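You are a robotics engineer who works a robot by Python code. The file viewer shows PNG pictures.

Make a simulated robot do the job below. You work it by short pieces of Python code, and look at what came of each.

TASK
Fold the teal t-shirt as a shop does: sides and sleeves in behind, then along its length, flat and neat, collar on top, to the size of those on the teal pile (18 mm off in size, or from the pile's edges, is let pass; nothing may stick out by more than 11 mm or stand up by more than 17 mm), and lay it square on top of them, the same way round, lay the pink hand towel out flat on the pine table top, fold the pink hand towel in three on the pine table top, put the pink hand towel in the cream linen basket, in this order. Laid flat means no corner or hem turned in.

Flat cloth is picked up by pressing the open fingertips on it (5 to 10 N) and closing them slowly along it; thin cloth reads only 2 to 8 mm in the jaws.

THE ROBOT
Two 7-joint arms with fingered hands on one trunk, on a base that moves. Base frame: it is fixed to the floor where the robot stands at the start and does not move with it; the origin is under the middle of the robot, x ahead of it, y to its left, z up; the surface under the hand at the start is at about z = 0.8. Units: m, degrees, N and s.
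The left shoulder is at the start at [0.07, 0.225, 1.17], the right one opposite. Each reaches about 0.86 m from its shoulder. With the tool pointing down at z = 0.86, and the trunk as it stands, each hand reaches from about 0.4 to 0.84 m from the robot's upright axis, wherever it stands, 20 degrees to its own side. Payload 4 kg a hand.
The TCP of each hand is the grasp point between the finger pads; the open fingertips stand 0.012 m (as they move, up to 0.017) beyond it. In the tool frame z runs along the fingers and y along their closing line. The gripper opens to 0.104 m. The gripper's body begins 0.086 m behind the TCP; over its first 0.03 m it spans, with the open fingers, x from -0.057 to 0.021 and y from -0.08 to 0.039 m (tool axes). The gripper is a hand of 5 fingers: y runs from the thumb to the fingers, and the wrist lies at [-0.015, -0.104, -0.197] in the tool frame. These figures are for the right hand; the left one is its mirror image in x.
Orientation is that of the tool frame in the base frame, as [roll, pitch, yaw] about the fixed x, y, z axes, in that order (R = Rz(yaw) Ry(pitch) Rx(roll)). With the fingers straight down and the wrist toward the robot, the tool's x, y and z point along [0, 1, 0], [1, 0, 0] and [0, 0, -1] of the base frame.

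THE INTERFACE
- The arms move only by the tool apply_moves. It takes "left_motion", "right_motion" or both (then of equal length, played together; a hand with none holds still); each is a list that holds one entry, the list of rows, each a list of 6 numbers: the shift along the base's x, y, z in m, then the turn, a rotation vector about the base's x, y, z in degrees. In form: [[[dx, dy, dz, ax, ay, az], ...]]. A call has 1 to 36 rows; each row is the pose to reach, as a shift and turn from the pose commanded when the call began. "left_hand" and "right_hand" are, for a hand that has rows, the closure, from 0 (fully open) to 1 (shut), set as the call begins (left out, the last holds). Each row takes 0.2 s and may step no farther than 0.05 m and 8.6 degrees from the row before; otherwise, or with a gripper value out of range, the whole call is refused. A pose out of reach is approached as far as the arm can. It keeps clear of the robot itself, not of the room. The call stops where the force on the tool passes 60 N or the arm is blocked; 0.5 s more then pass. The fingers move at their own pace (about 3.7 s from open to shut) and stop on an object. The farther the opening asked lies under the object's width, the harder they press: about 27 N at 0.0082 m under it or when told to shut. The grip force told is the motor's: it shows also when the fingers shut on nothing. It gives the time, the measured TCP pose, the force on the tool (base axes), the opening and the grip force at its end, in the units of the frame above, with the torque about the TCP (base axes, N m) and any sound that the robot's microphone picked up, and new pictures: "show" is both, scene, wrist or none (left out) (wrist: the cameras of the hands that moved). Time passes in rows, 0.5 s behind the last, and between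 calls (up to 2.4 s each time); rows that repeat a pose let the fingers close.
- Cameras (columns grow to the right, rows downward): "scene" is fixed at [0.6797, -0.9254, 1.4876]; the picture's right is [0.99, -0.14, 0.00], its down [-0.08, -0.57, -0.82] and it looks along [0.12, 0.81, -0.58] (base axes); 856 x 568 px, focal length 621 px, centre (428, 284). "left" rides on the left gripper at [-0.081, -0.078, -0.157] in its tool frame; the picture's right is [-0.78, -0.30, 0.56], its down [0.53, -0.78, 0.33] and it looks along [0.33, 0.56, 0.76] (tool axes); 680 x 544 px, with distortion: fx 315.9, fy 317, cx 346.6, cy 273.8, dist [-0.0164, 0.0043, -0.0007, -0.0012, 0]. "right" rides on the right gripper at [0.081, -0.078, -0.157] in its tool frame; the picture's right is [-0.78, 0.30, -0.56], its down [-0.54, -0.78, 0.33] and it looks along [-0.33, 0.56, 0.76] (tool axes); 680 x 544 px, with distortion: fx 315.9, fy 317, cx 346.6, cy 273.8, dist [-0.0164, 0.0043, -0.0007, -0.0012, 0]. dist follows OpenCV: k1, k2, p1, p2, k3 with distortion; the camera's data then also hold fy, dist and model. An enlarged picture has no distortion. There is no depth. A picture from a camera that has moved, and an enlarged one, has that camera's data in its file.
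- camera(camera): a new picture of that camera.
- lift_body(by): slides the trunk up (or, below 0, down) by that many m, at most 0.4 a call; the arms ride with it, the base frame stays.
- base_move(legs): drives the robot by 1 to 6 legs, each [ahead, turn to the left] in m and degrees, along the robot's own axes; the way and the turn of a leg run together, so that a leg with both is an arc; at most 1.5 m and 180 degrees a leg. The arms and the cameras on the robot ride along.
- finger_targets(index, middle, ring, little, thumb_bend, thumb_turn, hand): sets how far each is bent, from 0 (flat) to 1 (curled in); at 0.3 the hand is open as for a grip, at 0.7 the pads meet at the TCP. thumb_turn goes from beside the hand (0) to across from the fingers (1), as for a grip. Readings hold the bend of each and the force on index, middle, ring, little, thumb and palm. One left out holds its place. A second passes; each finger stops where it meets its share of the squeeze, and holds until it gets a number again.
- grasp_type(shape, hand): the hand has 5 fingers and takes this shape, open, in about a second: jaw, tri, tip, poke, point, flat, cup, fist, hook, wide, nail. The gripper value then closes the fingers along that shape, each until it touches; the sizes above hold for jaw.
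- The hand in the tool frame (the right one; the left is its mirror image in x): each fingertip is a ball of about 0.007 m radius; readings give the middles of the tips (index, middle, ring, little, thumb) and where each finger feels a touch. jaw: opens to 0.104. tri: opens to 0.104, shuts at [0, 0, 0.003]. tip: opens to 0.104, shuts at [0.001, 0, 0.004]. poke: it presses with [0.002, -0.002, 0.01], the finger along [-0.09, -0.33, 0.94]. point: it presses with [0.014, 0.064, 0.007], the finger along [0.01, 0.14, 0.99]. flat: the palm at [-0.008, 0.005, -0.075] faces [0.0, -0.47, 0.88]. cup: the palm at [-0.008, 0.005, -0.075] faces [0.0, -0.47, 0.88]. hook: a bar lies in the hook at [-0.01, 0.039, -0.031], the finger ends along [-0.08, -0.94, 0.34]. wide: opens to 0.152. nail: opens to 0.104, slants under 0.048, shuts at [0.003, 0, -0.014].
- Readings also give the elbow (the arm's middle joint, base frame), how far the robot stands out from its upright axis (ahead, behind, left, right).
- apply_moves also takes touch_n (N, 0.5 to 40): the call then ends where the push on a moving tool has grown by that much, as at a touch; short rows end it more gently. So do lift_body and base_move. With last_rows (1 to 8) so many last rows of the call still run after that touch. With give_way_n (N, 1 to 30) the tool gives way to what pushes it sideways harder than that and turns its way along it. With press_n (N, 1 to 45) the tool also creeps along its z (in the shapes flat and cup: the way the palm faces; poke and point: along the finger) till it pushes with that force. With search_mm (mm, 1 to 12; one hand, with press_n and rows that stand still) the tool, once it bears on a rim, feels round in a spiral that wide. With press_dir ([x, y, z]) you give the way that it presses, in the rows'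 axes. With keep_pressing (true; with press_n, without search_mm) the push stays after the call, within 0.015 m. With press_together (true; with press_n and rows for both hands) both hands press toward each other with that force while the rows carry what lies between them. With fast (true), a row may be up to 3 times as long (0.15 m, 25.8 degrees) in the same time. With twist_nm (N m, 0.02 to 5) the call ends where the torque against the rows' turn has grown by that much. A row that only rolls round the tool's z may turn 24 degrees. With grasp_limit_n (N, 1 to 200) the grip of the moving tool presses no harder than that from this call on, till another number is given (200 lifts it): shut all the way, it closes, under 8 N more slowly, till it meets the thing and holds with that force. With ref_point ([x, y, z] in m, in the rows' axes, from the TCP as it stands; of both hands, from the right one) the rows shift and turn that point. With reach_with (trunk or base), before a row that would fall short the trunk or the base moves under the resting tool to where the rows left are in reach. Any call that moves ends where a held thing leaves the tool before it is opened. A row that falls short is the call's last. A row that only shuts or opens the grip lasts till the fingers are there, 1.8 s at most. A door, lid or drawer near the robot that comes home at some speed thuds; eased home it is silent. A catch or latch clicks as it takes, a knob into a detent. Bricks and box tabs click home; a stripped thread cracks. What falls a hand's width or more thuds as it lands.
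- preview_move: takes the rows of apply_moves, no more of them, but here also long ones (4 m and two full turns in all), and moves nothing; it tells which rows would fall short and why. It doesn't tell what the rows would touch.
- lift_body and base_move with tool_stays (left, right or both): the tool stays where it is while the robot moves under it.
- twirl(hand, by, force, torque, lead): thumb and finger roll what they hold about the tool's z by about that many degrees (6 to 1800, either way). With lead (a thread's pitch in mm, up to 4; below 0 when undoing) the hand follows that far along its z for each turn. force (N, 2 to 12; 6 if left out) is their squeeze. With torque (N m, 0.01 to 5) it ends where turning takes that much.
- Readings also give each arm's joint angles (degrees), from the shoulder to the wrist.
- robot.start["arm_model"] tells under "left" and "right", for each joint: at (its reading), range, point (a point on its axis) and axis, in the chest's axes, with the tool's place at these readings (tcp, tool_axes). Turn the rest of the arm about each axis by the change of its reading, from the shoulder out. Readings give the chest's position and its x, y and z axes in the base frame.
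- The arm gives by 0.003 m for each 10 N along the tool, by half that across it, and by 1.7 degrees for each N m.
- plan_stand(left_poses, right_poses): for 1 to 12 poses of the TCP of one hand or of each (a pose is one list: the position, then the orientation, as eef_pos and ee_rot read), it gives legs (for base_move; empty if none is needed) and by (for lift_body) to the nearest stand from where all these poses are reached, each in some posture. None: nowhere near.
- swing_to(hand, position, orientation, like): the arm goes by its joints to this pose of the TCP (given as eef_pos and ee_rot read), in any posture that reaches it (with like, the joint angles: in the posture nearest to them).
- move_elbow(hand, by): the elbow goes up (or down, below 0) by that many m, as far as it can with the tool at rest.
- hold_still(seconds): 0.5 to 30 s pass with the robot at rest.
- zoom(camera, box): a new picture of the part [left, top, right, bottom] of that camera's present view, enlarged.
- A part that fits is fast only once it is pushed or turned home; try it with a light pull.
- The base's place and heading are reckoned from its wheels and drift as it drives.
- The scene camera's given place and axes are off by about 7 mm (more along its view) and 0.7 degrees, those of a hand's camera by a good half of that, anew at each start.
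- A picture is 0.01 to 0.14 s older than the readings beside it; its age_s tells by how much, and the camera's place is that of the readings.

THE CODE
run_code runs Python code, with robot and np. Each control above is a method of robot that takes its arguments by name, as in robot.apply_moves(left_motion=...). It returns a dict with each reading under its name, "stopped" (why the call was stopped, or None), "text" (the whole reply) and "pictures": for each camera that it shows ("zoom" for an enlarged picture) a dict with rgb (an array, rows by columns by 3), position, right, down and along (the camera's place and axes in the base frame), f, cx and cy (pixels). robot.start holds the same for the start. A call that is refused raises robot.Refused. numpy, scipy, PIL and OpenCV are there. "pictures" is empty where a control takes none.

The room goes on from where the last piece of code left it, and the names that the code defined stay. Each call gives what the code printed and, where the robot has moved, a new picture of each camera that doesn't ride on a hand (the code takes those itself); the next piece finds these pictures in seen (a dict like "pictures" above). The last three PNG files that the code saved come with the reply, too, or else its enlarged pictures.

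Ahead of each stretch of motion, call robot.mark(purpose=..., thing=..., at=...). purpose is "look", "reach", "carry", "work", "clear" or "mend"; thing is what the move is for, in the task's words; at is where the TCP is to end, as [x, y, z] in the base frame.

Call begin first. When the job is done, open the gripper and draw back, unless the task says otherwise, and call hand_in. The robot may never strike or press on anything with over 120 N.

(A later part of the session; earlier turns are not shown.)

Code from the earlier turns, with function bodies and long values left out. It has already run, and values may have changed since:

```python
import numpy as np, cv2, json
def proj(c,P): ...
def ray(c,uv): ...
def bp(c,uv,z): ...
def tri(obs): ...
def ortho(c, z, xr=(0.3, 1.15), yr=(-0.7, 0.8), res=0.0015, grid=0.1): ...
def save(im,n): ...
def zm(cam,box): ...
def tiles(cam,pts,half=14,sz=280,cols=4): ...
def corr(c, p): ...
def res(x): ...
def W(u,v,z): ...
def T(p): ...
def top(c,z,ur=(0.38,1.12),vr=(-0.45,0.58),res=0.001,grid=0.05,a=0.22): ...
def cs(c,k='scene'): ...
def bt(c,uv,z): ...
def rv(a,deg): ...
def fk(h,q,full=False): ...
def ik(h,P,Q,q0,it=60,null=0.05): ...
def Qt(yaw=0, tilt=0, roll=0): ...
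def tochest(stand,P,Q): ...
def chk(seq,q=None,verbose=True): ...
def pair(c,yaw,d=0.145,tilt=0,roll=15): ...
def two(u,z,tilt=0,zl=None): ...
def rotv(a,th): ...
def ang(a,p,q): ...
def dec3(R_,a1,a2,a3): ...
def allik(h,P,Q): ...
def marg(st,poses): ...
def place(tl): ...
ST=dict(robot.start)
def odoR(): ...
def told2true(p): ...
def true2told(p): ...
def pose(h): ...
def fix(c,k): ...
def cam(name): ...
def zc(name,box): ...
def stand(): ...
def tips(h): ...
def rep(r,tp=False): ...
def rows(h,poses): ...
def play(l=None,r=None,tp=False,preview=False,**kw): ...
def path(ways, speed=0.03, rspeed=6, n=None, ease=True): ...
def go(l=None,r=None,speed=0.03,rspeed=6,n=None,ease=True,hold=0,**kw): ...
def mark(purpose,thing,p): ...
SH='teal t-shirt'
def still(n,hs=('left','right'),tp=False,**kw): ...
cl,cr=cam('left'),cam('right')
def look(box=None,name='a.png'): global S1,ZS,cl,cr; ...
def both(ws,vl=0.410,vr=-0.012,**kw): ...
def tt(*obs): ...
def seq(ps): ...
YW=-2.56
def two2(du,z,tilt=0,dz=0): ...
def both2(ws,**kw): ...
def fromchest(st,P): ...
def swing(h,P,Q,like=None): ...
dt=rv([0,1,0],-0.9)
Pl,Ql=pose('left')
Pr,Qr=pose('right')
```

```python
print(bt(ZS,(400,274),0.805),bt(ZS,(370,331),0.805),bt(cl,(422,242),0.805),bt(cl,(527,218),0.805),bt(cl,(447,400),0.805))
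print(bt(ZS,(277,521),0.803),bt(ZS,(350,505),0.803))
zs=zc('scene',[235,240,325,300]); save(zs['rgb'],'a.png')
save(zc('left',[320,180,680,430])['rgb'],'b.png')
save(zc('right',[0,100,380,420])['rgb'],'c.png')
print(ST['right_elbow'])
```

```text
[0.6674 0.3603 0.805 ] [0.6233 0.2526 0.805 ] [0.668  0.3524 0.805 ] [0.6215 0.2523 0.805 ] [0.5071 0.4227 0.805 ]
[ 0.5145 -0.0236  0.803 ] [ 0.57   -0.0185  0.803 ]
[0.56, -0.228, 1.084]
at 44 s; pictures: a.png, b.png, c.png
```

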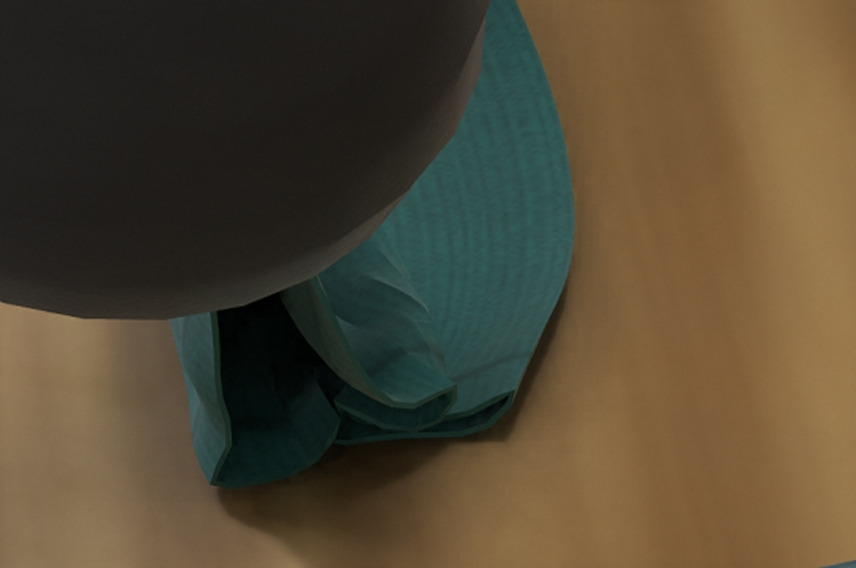

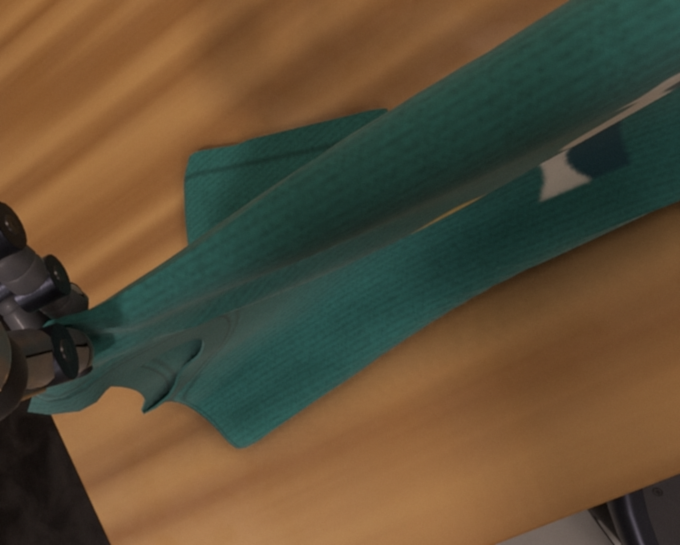

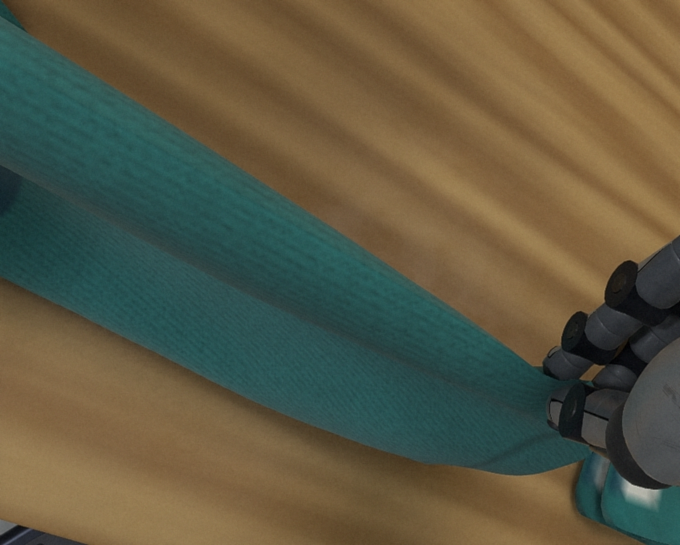

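```python
for t in (-12,-22):
  o=go(l=[([0.55,0.401,1.03],Qt(YW,t))], r=[([0.53,-0.02,1.032],Qt(YW,t))],speed=0.015,preview=True)
  a=allik('right',*tochest(stand(),[0.53,-0.02,1.032],Qt(YW,t)))
  for m,q,e in zip(*a):
    if m>-3 and e[2]>-0.2: print(round(m),np.round(q).astype(int),np.round(e,2))
```

```text
every row is in reach
left fingertips at the last pose, as now bent (base frame): [[0.478, 0.481, 1.026], [0.477, 0.496, 1.025], [0.473, 0.513, 1.029], [0.476, 0.53, 1.043], [0.464, 0.486, 1.029]]
right fingertips at the last pose, as now bent (base frame): [[0.529, 0.075, 1.028], [0.529, 0.057, 1.028], [0.53, 0.04, 1.032], [0.536, 0.026, 1.045], [0.518, 0.067, 1.032]]
0 [ 168  -15 -147  123  152  -21   64] [ 0.15 -0.13  0.31]
3 [ 165  -11 -144  123  139  -24   76] [ 0.17 -0.15  0.31]
5 [ 162   -7 -142  123  129  -28   84] [ 0.18 -0.17  0.31]
8 [ 159   -3 -139  123  121  -33   90] [ 0.2  -0.19  0.3 ]
11 [ 155    1 -136  123  115  -37   95] [ 0.22 -0.22  0.29]
15 [ 152    4 -132  123  110  -42   98] [ 0.24 -0.24  0.28]
18 [ 148    8 -129  123  105  -48  100] [ 0.26 -0.25  0.27]
21 [ 144   11 -125  123  102  -53  102] [ 0.27 -0.27  0.26]
21 [ 139   14 -121  123   99  -58  103] [ 0.29 -0.29  0.24]
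21 [ 135   16 -117  123   96  -64  104] [ 0.31 -0.3   0.22]
21 [ 130   18 -112  123   93  -69  104] [ 0.32 -0.31  0.2 ]
21 [ 125   20 -107  123   90  -74  104] [ 0.33 -0.32  0.17]
21 [ 119   21 -102  123   88  -80  104] [ 0.35 -0.33  0.15]
21 [114  22 -97 123  85 -85 104] [ 0.36 -0.33  0.12]
21 [108  22 -92 123  83 -91 103] [ 0.37 -0.33  0.1 ]
19 [103  22 -87 123  80 -96 102] [ 0.37 -0.33  0.07]
14 [  97   22  -82  123   77 -101  101] [ 0.38 -0.33  0.04]
8 [  92   21  -76  123   74 -107  100] [ 0.38 -0.32  0.02]
3 [  87   19  -71  123   71 -112   98] [ 0.39 -0.32 -0.01]
-2 [  82   18  -67  123   68 -117   96] [ 0.39 -0.31 -0.04]
every row is in reach
left fingertips at the last pose, as now bent (base frame): [[0.477, 0.481, 1.026], [0.476, 0.496, 1.025], [0.473, 0.513, 1.029], [0.478, 0.53, 1.042], [0.464, 0.486, 1.031]]
right fingertips at the last pose, as now bent (base frame): [[0.528, 0.075, 1.028], [0.528, 0.057, 1.028], [0.529, 0.04, 1.032], [0.538, 0.026, 1.044], [0.518, 0.067, 1.033]]
-1 [ 162  -12 -148  117  163  -31   50] [ 0.19 -0.15  0.3 ]
2 [ 159   -7 -145  117  152  -33   59] [ 0.2  -0.17  0.3 ]
5 [ 156   -3 -142  117  143  -36   67] [ 0.22 -0.19  0.29]
8 [ 153    0 -139  117  135  -39   73] [ 0.23 -0.21  0.29]
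11 [ 150    4 -136  117  128  -43   78] [ 0.25 -0.23  0.28]
15 [ 146    8 -132  117  122  -48   83] [ 0.26 -0.25  0.27]
19 [ 142   11 -128  117  117  -52   86] [ 0.28 -0.27  0.25]
23 [ 138   14 -124  117  113  -57   89] [ 0.29 -0.29  0.24]
27 [ 134   16 -119  117  109  -62   91] [ 0.31 -0.3   0.22]
27 [ 129   18 -114  117  105  -67   92] [ 0.32 -0.31  0.2 ]
27 [ 124   20 -109  117  101  -72   94] [ 0.33 -0.32  0.17]
27 [ 119   22 -104  117   98  -77   95] [ 0.35 -0.33  0.15]
27 [114  23 -99 117  95 -82  95] [ 0.36 -0.33  0.12]
27 [109  23 -93 117  92 -88  96] [ 0.37 -0.34  0.1 ]
22 [103  23 -88 117  89 -93  96] [ 0.37 -0.34  0.07]
17 [ 98  23 -82 117  86 -98  95] [ 0.38 -0.33  0.05]
12 [  93   22  -77  117   83 -103   95] [ 0.38 -0.33  0.02]
7 [  88   20  -72  117   80 -108   94] [ 0.39 -0.32 -0.01]
1 [  83   19  -67  117   77 -114   93] [ 0.39 -0.31 -0.03]
at 44 s; pictures: scene
```

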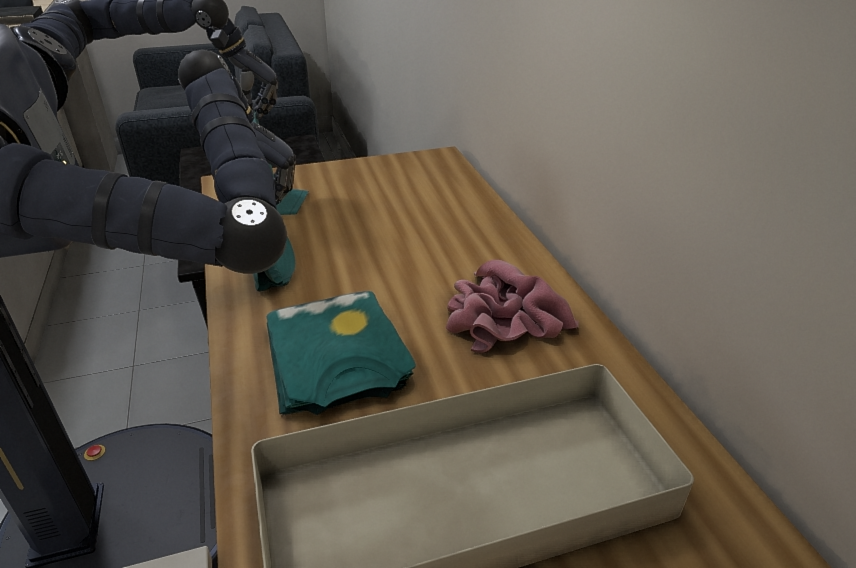

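```python
mark('work',SH,[0.53,-0.02,1.03])
r=go(l=[([0.535,0.401,1.022],Qt(YW,-20))], r=[([0.522,-0.02,1.028],Qt(YW,-22))],speed=0.015)
look([200,80,440,310])
zs=zc('scene',[225,225,335,300]); save(zs['rgb'],'c.png')
```

```text
t 45.3 stopped None stand [ 0.135 -0.007 -0.08   1.17 ]
  l [0.5353 0.4007 1.022 ] y [ 0.94 -0.04 -0.35] z [-0.34  0.02 -0.94] F [0.8, -0.2, 1.5] w 0.0 g 11.6 ff [0.0, 0.1, 0.0, 0.0, 0.1, 0.0] q [ 51  90 -37 118  89 -87  26]
  r [ 0.5224 -0.0197  1.0286] y [ 0.93 -0.04 -0.37] z [-0.37  0.03 -0.93] F [-0.2, 1.8, -1.1] w 0.0 g 11.8 ff [0.1, 0.1, 0.0, 0.0, 0.1, 0.0] q [  84   19  -68  119   78 -112   96]
  > left joints allow a turn about the tool's z of: [90.0, -40.0]
  > right joints allow a turn about the tool's z of: [120.0, -230.0]
at 46 s; pictures: scene, a.png, b.png, c.png
```

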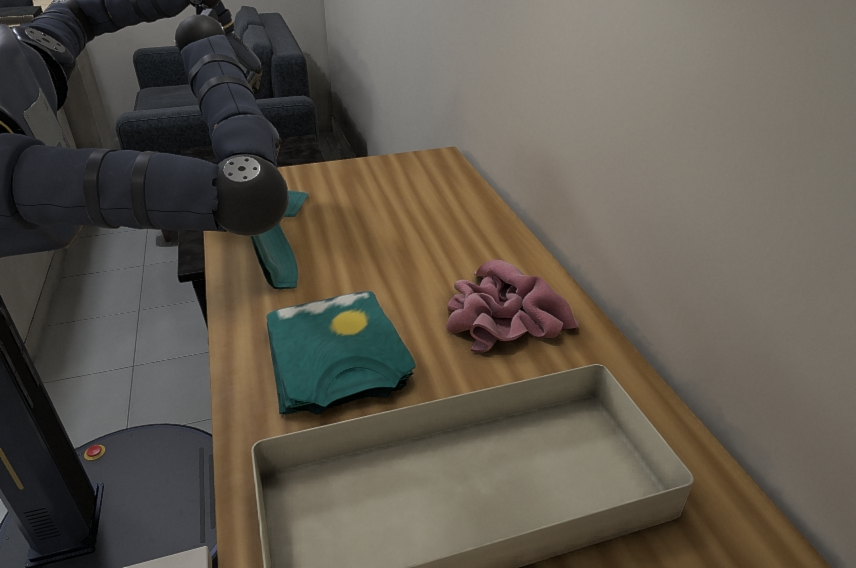

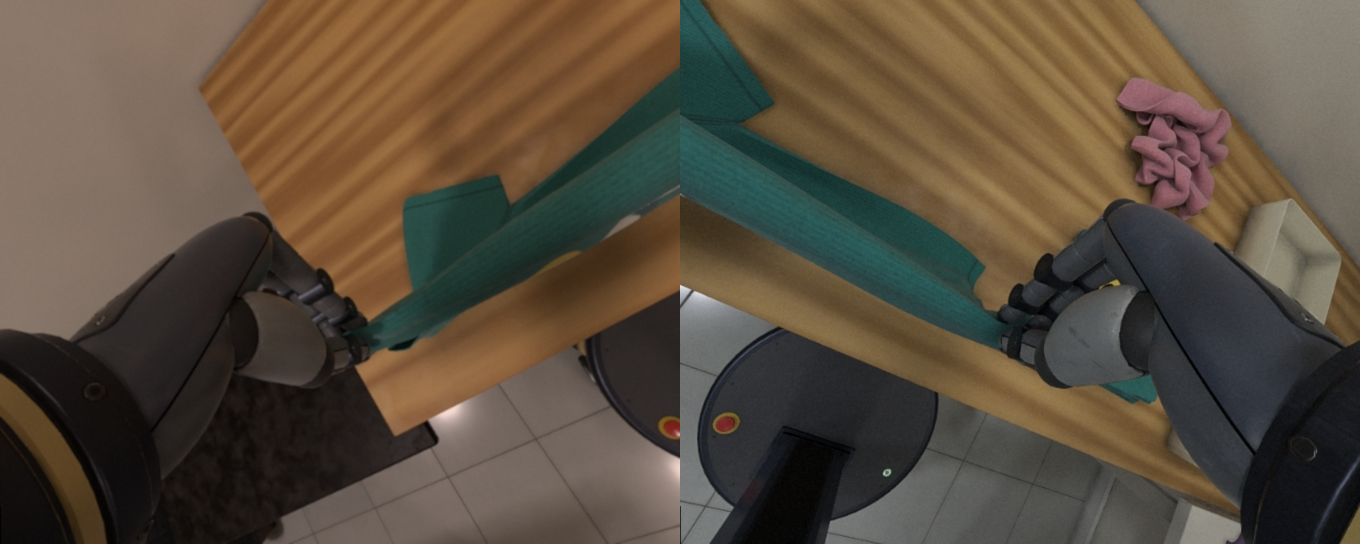

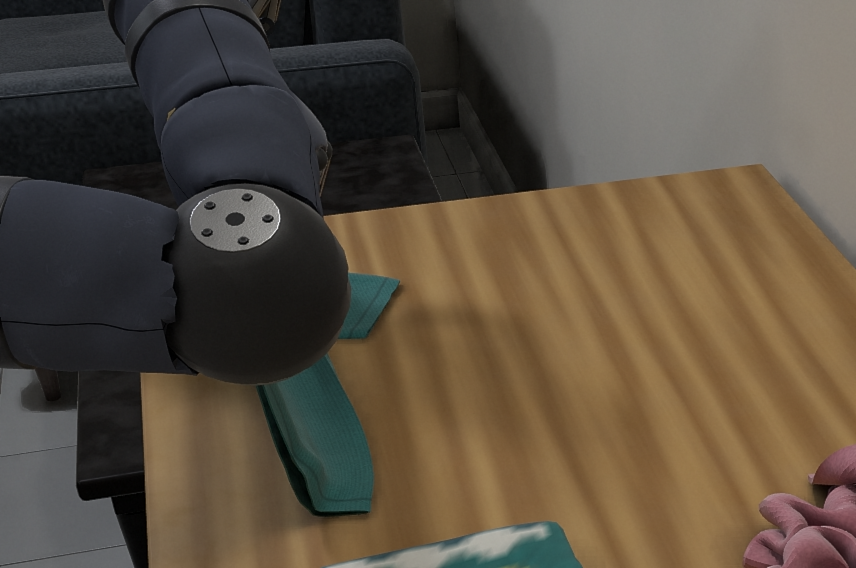

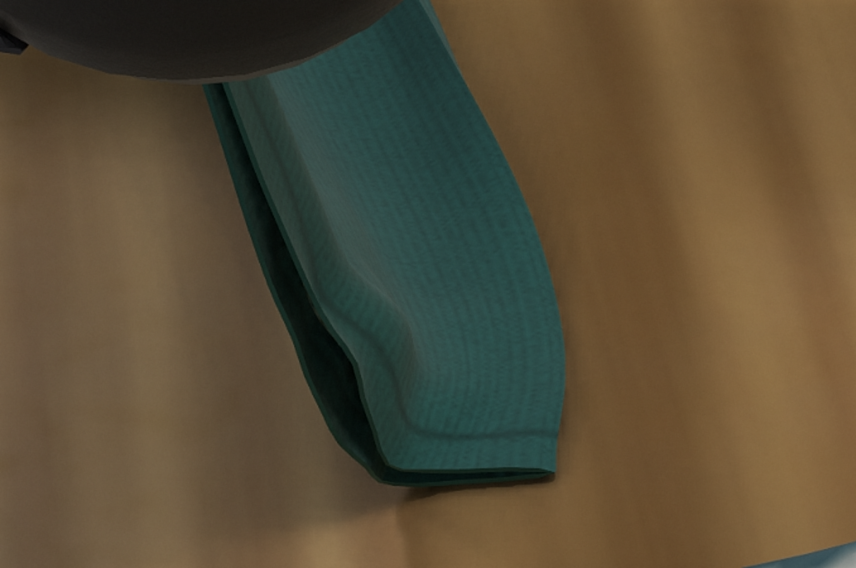

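```python
rg=dict(ur=(0.42,0.78),vr=(-0.10,0.50),res=0.0006,grid=0.02)
save(np.vstack([top(cl,0.805,**rg),top(cr,0.805,**rg)]),'a.png')
print(bt(zs,(555,473),0.804),bt(cl,(406,199),0.805),bt(cl,(498,175),0.805),bt(cl,(510,205),0.805),bt(cr,(95,104),0.805),bt(cr,(61,123),0.805),bt(cr,(304,268),0.805))
```

```text
[ 0.5836 -0.0344  0.804 ] [0.6645 0.3393 0.805 ] [0.6167 0.2413 0.805 ] [0.5804 0.252  0.805 ] [0.616  0.2396 0.805 ] [0.581  0.2512 0.805 ] [ 0.5803 -0.0342  0.805 ]
at 46 s; pictures: a.png
```

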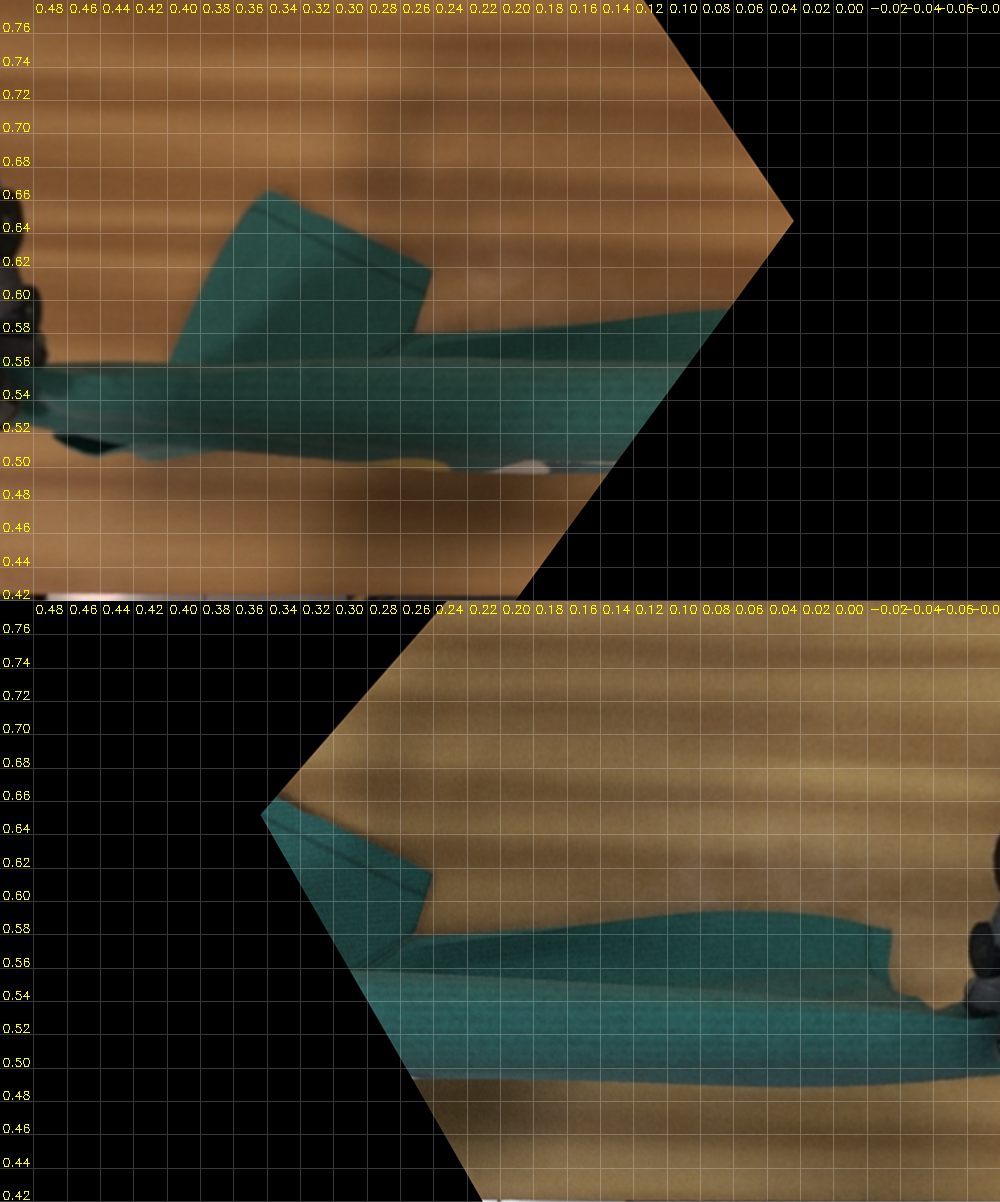

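```python
def both3(ws,**kw):
    return go(l=[([u+dl,0.401,z],Qt(yw,t)) for u,z,t,dl,yw in ws], r=[([u,-0.02,z],Qt(yw,t)) for u,z,t,dl,yw in ws],**kw)
mark('work',SH,[0.615,-0.02,0.872])
ws=[(0.520,0.985,-24,0.002,-1),(0.528,0.953,-27,-0.004,0),(0.573,0.905,-35,-0.006,0.5),(0.615,0.872,-42,-0.006,0.5)]
o=both3(ws+[(0.655,0.847,-45,-0.006,0.5),(0.688,0.827,-42,-0.006,0.5)],speed=0.015,preview=True)
if 'every row' in o['text']:
    r=both3(ws,speed=0.015)
    look([200,130,440,310])
    zs=zc('scene',[240,215,360,300]); save(zs['rgb'],'c.png')
```

```text
every row is in reach
left fingertips at the last pose, as now bent (base frame): [[0.606, 0.503, 0.823], [0.603, 0.518, 0.822], [0.601, 0.535, 0.827], [0.609, 0.552, 0.836], [0.594, 0.507, 0.832]]
right fingertips at the last pose, as now bent (base frame): [[0.681, 0.1, 0.822], [0.683, 0.082, 0.823], [0.686, 0.066, 0.827], [0.699, 0.053, 0.836], [0.674, 0.092, 0.83]]
t 49.8 stopped None stand [ 0.135 -0.007 -0.08   1.17 ]
  l [0.6087 0.4014 0.872 ] y [ 0.75  0.01 -0.66] z [-0.66 -0.   -0.75] F [-0.5, -0.9, 2.0] w 0.0 g 12.1 ff [0.1, 0.1, 0.1, 0.0, 0.1, 0.0] q [ 52  60 -50  85  73 -99  19]
  r [ 0.6148 -0.0196  0.8718] y [ 0.74  0.01 -0.67] z [-0.67 -0.01 -0.74] F [-1.0, 0.8, 0.1] w 0.0 g 12.2 ff [0.1, 0.1, 0.1, 0.0, 0.1, 0.0] q [ 77  16 -86  82  82 -91  64]
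  > left joints allow a turn about the tool's z of: [80.0, -120.0]
  > right joints allow a turn about the tool's z of: [80.0, -120.0]
at 51 s; pictures: scene, a.png, b.png, c.png
```

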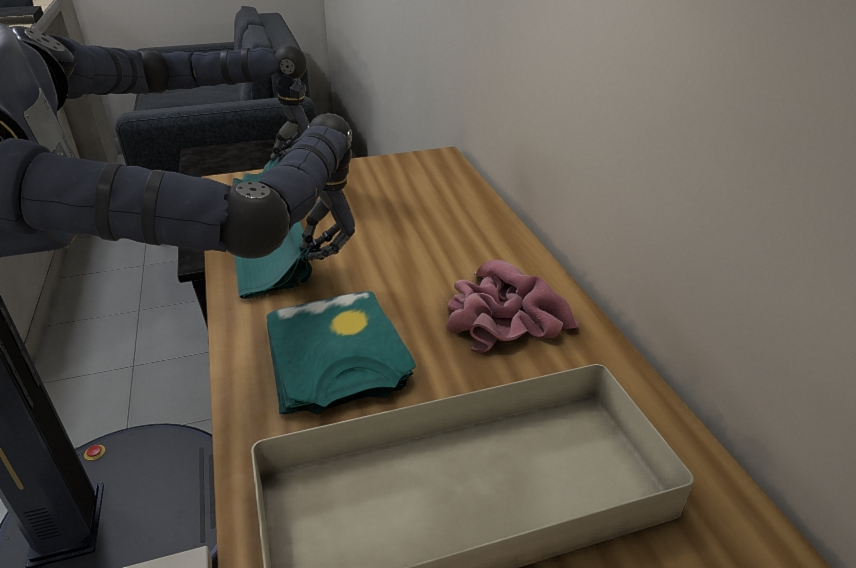

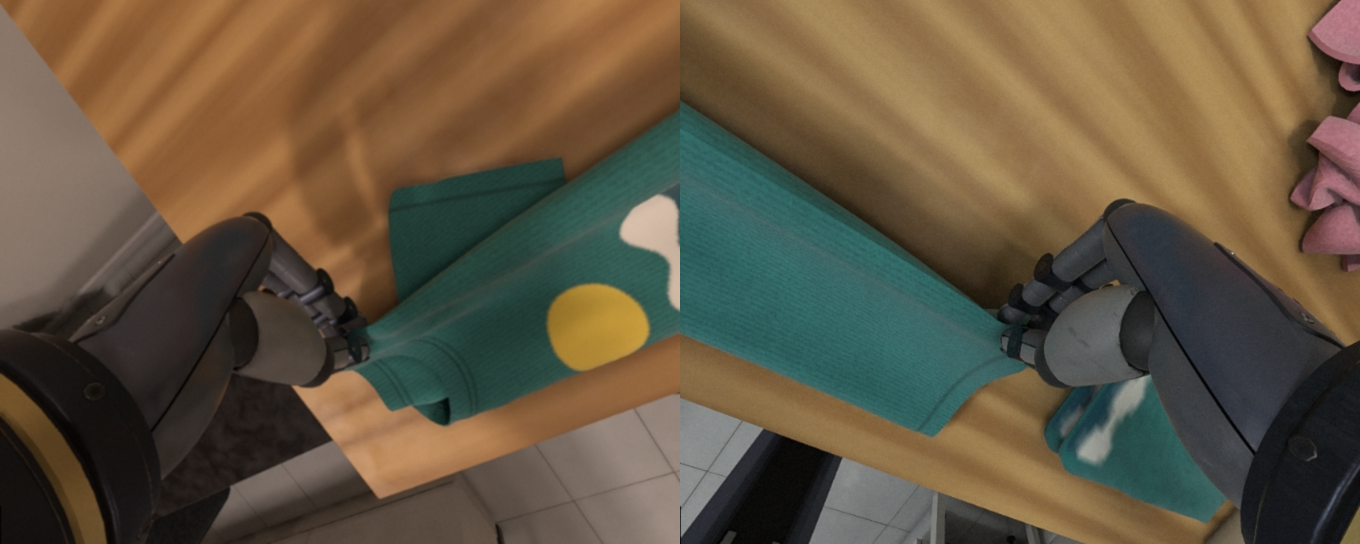

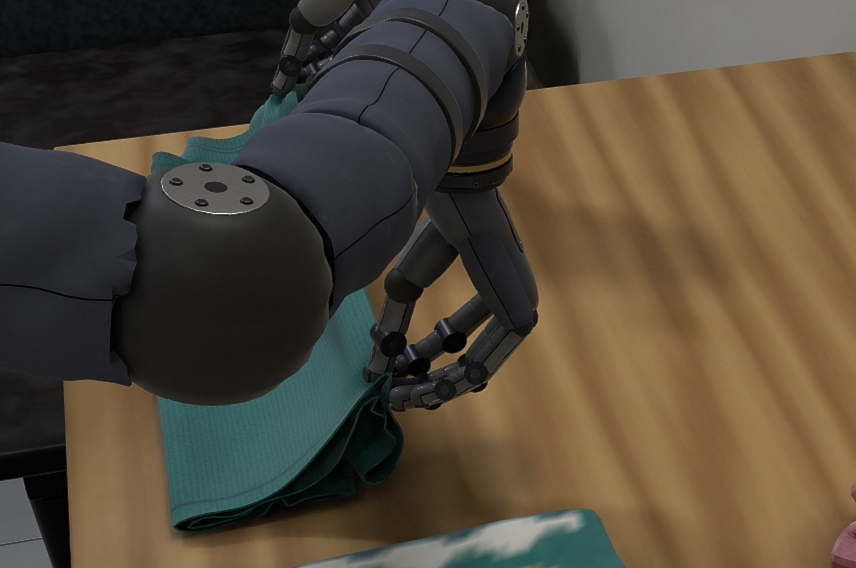

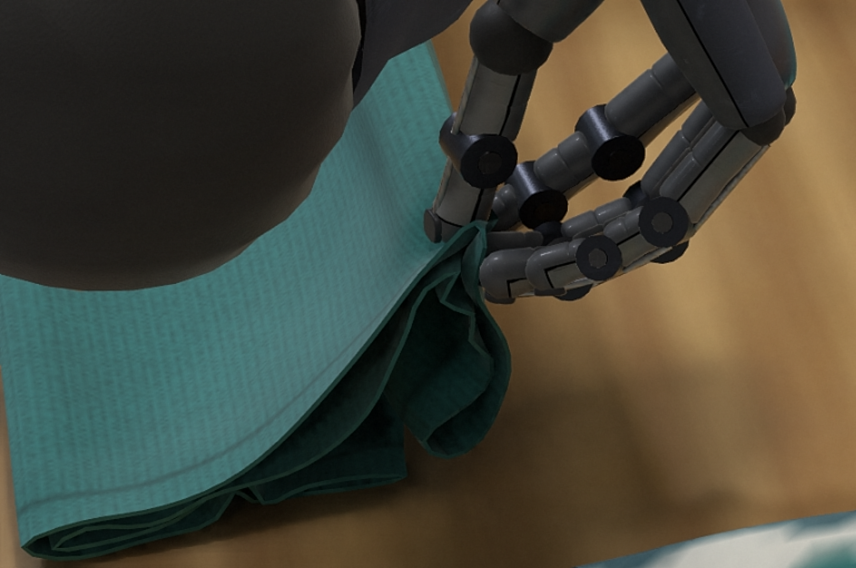

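```python
print(bt(zs,(22,548),0.807),bt(zs,(406,478),0.804))
rg=dict(ur=(0.42,0.74),vr=(-0.10,0.50),res=0.0006,grid=0.02)
save(np.vstack([top(cl,0.81,**rg),top(cr,0.81,**rg)]),'a.png')
save(zc('left',[330,140,680,440])['rgb'],'b.png')
```

```text
[ 0.4785 -0.0382  0.807 ] [ 0.5839 -0.0313  0.804 ]
at 53 s; pictures: a.png, b.png
```

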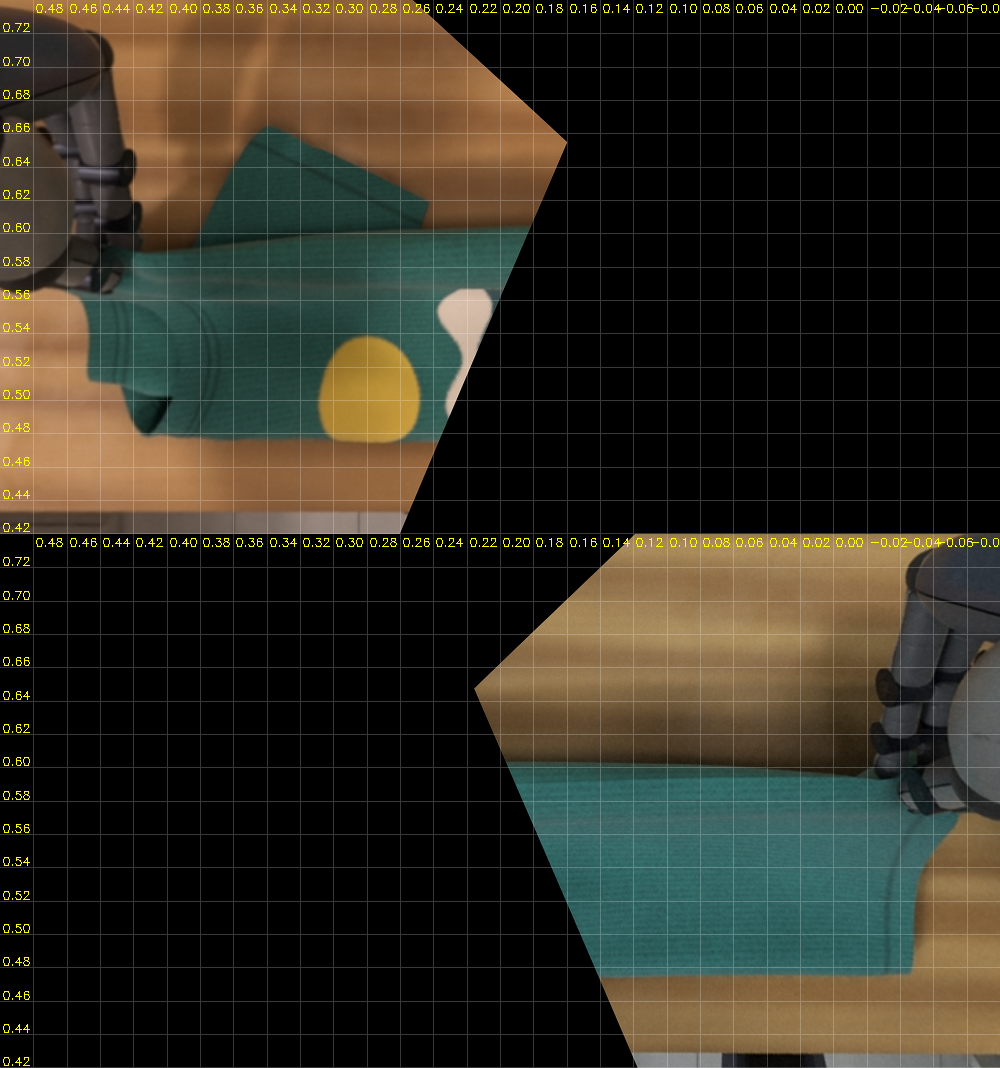

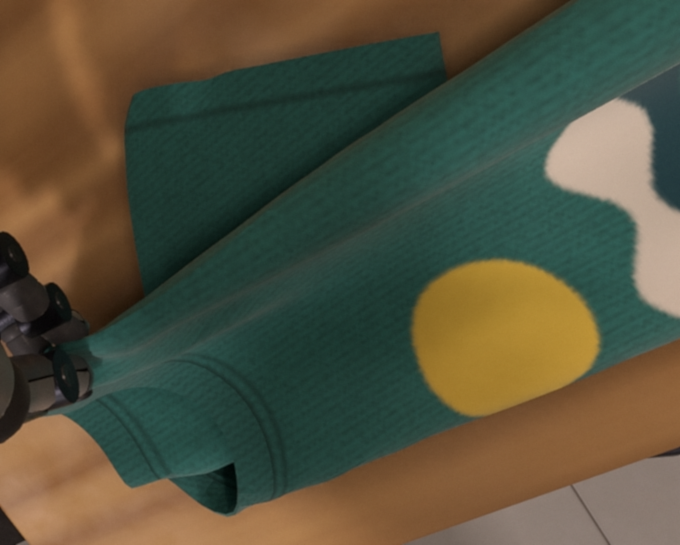

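```python
mark('work',SH,[0.68,-0.02,0.83])
r=both3([(0.648,0.853,-45,-0.004,0.5),(0.678,0.833,-44,-0.002,0.5)],speed=0.012)
look([200,130,440,310])
zs=zc('scene',[240,215,380,308]); save(zs['rgb'],'c.png')
rg=dict(ur=(0.44,0.76),vr=(-0.10,0.50),res=0.0006,grid=0.02)
save(np.vstack([top(cl,0.812,**rg),top(cr,0.812,**rg)]),'b.png')
```

```text
t 55.4 stopped None stand [ 0.135 -0.007 -0.08   1.17 ]
  l [0.6761 0.4013 0.8333] y [ 0.72  0.   -0.7 ] z [-0.7  -0.01 -0.72] F [-0.1, -3.7, 3.8] w 0.0 g 11.7 ff [0.1, 0.0, 0.0, 0.0, 0.0, 0.0] q [ 59  45 -53  58  66 -97   8]
  r [ 0.6785 -0.0204  0.8331] y [ 0.72  0.   -0.69] z [-0.69 -0.01 -0.72] F [-1.1, -0.6, 0.0] w 0.0 g 11.8 ff [0.1, 0.1, 0.0, 0.1, 0.0, 0.0] q [ 75   7 -86  57  81 -89  49]
  > left joints allow a turn about the tool's z of: [40.0, -90.0]
  > right joints allow a turn about the tool's z of: [50.0, -70.0]
at 56 s; pictures: scene, a.png, c.png, b.png
```

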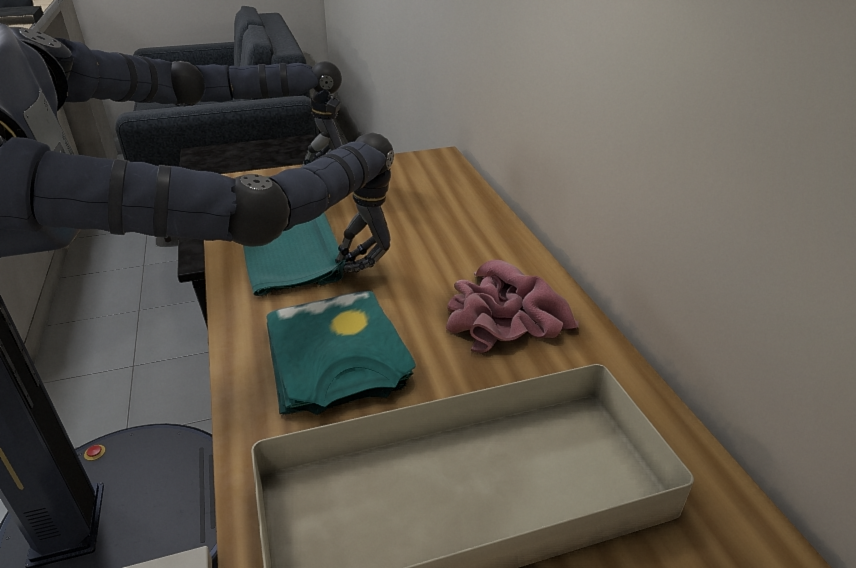

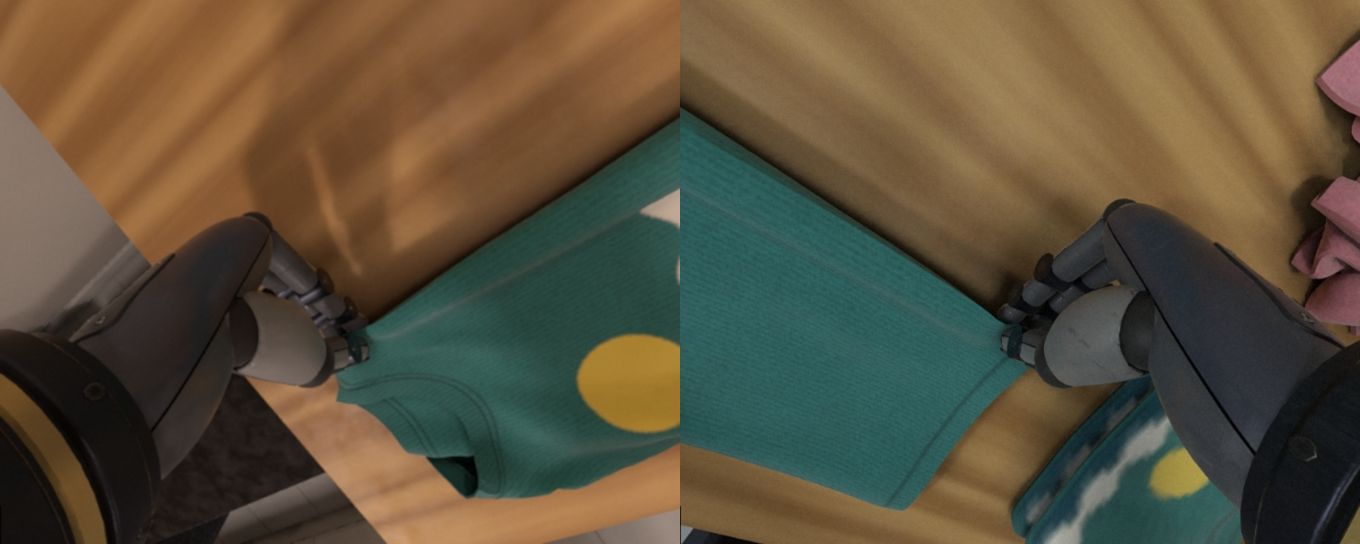

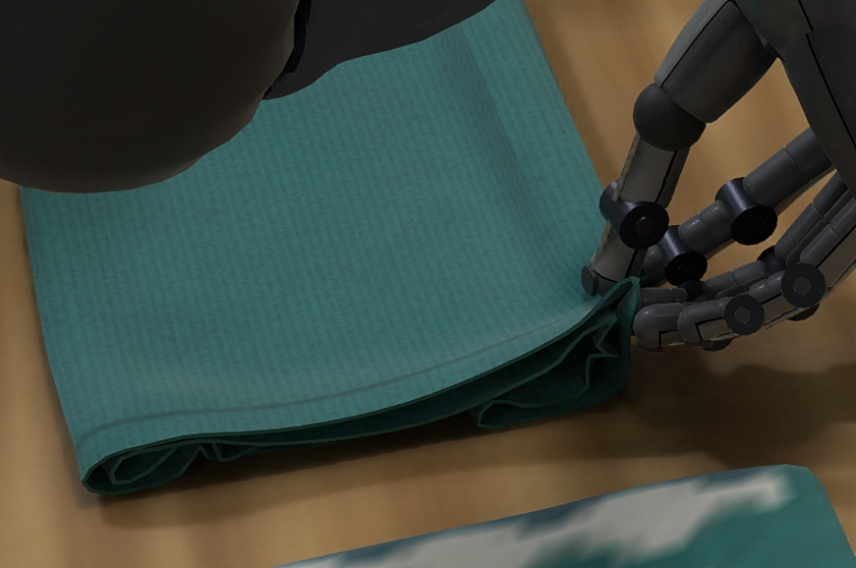

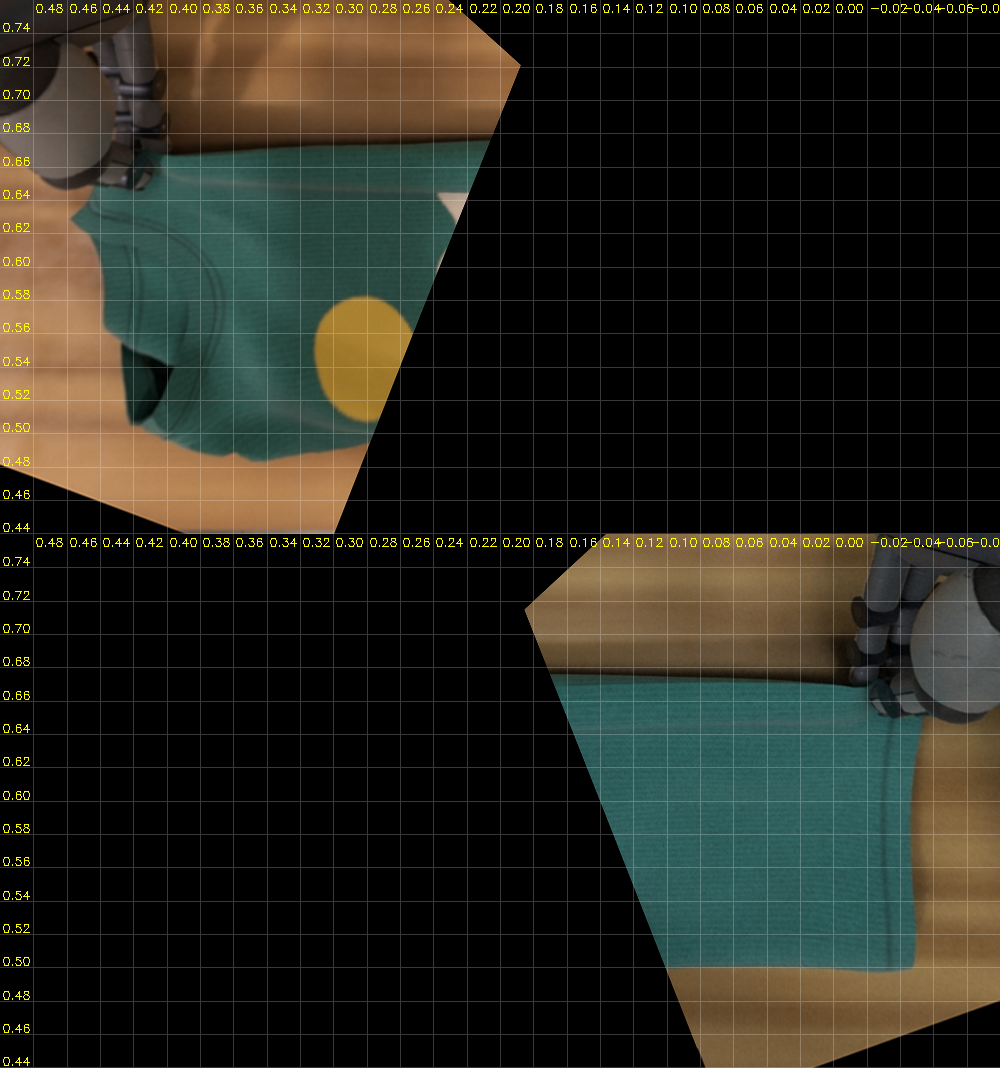

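```python
zl=zc('left',[330,320,610,544]); save(zl['rgb'],'a.png')
save(zc('scene',[200,140,360,246])['rgb'],'b.png')
```

```text
at 56 s; pictures: a.png, b.png
```

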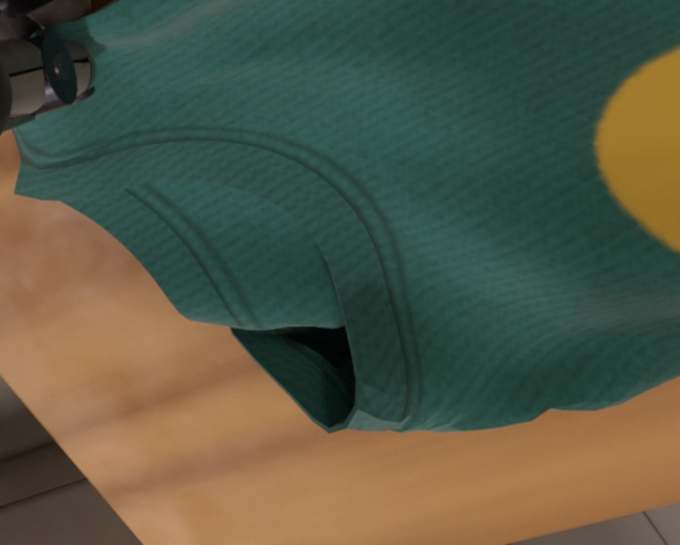

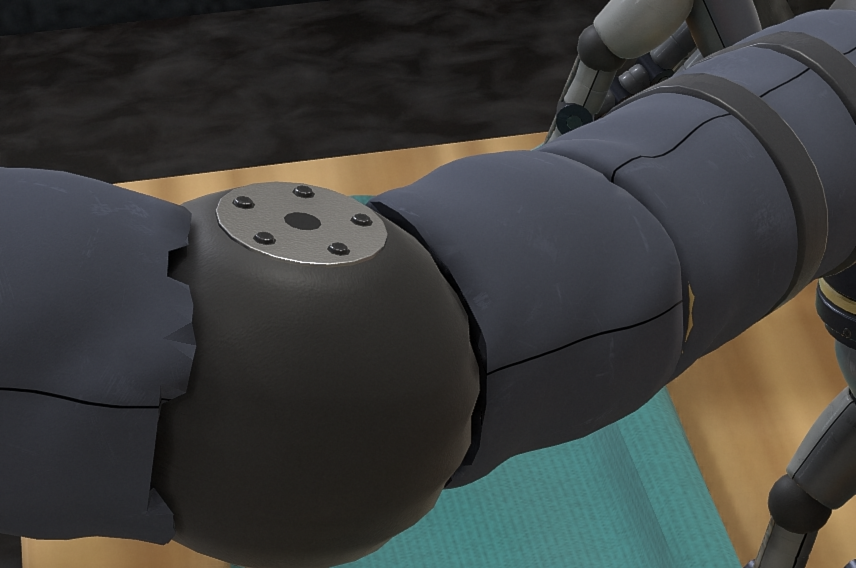

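```python
mark('mend',SH,[0.57,0.40,0.99])
r=go(l=[([0.660,0.401,0.885],Qt(0,-42)),([0.620,0.401,0.945],Qt(0,-38)),([0.570,0.401,0.992],Qt(0,-33))],
     r=[([0.655,-0.02,0.875],Qt(0,-42)),([0.612,-0.02,0.925],Qt(0,-38)),([0.570,-0.02,0.965],Qt(0,-33))],speed=0.018)
look([200,130,440,310])
save(zc('left',[320,200,680,488])['rgb'],'c.png')
```

```text
t 58.6 stopped None stand [ 0.135 -0.007 -0.08   1.17 ]
  l [0.5698 0.4007 0.9916] y [ 0.84 -0.01 -0.55] z [-0.55 -0.   -0.84] F [0.0, -1.4, 1.1] w 0.0 g 11.8 ff [0.1, 0.0, 0.1, 0.0, 0.0, 0.1] q [  57   72  -42  103   82 -104   25]
  r [ 0.5697 -0.0199  0.9651] y [ 0.84  0.   -0.55] z [-0.55  0.01 -0.84] F [0.2, 0.0, -0.8] w 0.0 g 12.4 ff [0.1, 0.1, 0.0, 0.0, 0.0, 0.1] q [ 86  22 -82 103  84 -96  80]
  > left joints allow a turn about the tool's z of: [90.0, -110.0]
  > right joints allow a turn about the tool's z of: [110.0, -160.0]
at 59 s; pictures: scene, a.png, b.png, c.png
```

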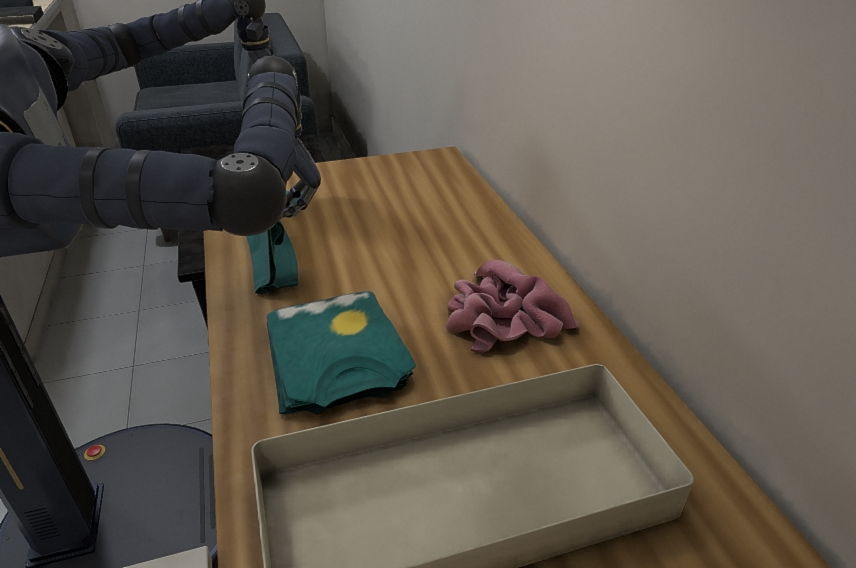

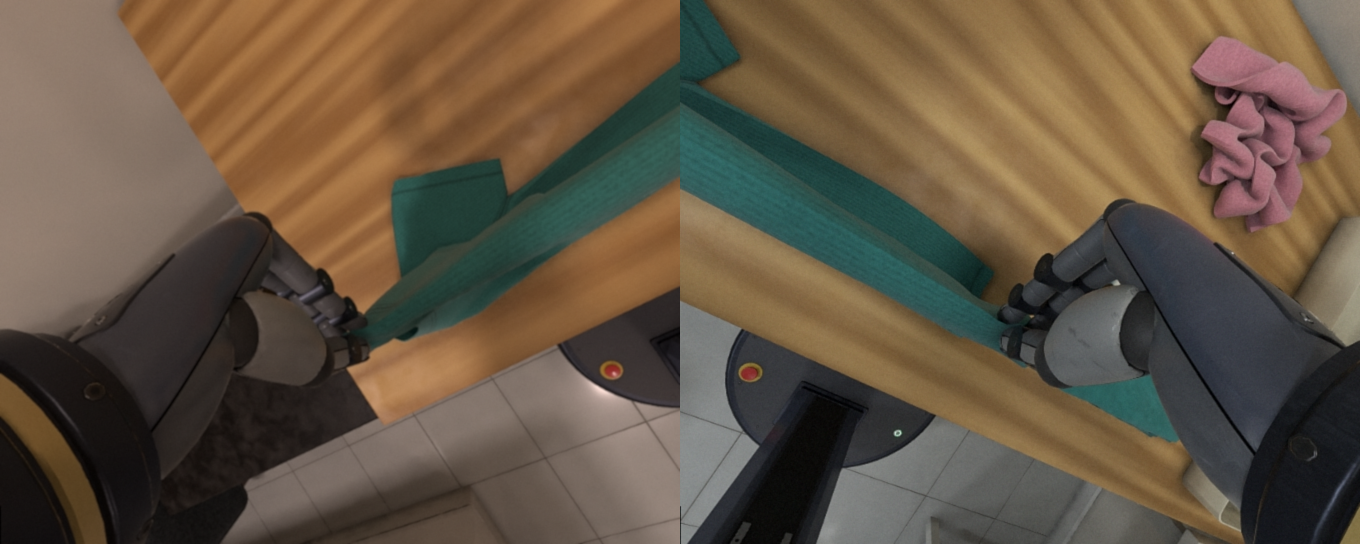

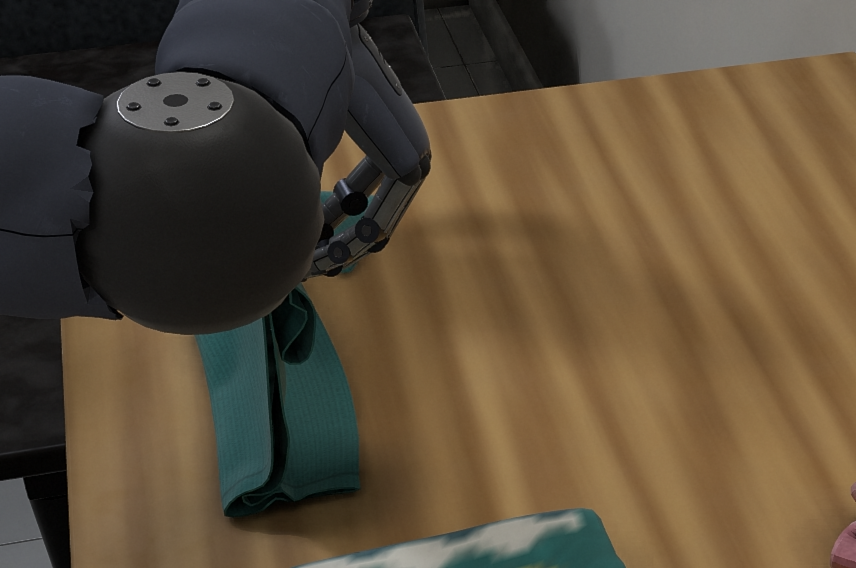

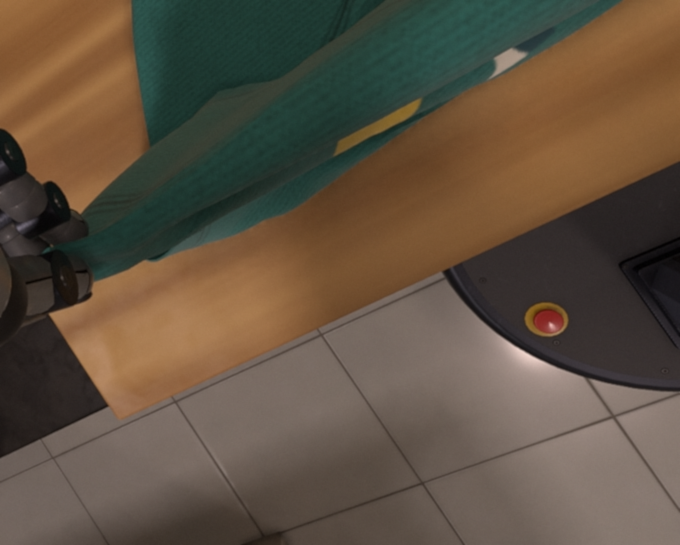

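```python
mark('work',SH,[0.565,0.40,0.95])
r=go(l=[([0.553,0.401,0.972],Qt(0,-22)),([0.562,0.401,0.950],Qt(0,-14))],
     r=[([0.553,-0.02,0.958],Qt(0,-33)),([0.560,-0.02,0.945],Qt(0,-34))],speed=0.012,rspeed=5)
look()
save(zc('left',[320,200,680,488])['rgb'],'c.png')
```

```text
t 61.2 stopped None stand [ 0.135 -0.007 -0.08   1.17 ]
  l [0.562  0.4012 0.95  ] y [ 0.97  0.01 -0.24] z [-0.24 -0.   -0.97] F [1.7, -0.5, 0.7] w 0.0 g 12.0 ff [0.1, 0.1, 0.1, 0.0, 0.0, 0.1] q [ 43  91 -45 120  78 -68  32]
  r [ 0.5604 -0.0197  0.9449] y [ 0.83 -0.   -0.55] z [-0.55 -0.   -0.83] F [-1.8, 0.8, -0.4] w 0.0 g 12.0 ff [0.1, 0.0, 0.1, 0.0, 0.0, 0.1] q [ 84  22 -83 104  82 -96  82]
  > left joints allow a turn about the tool's z of: [190.0, -60.0]
  > right joints allow a turn about the tool's z of: [110.0, -160.0]
at 62 s; pictures: scene, a.png, c.png
```

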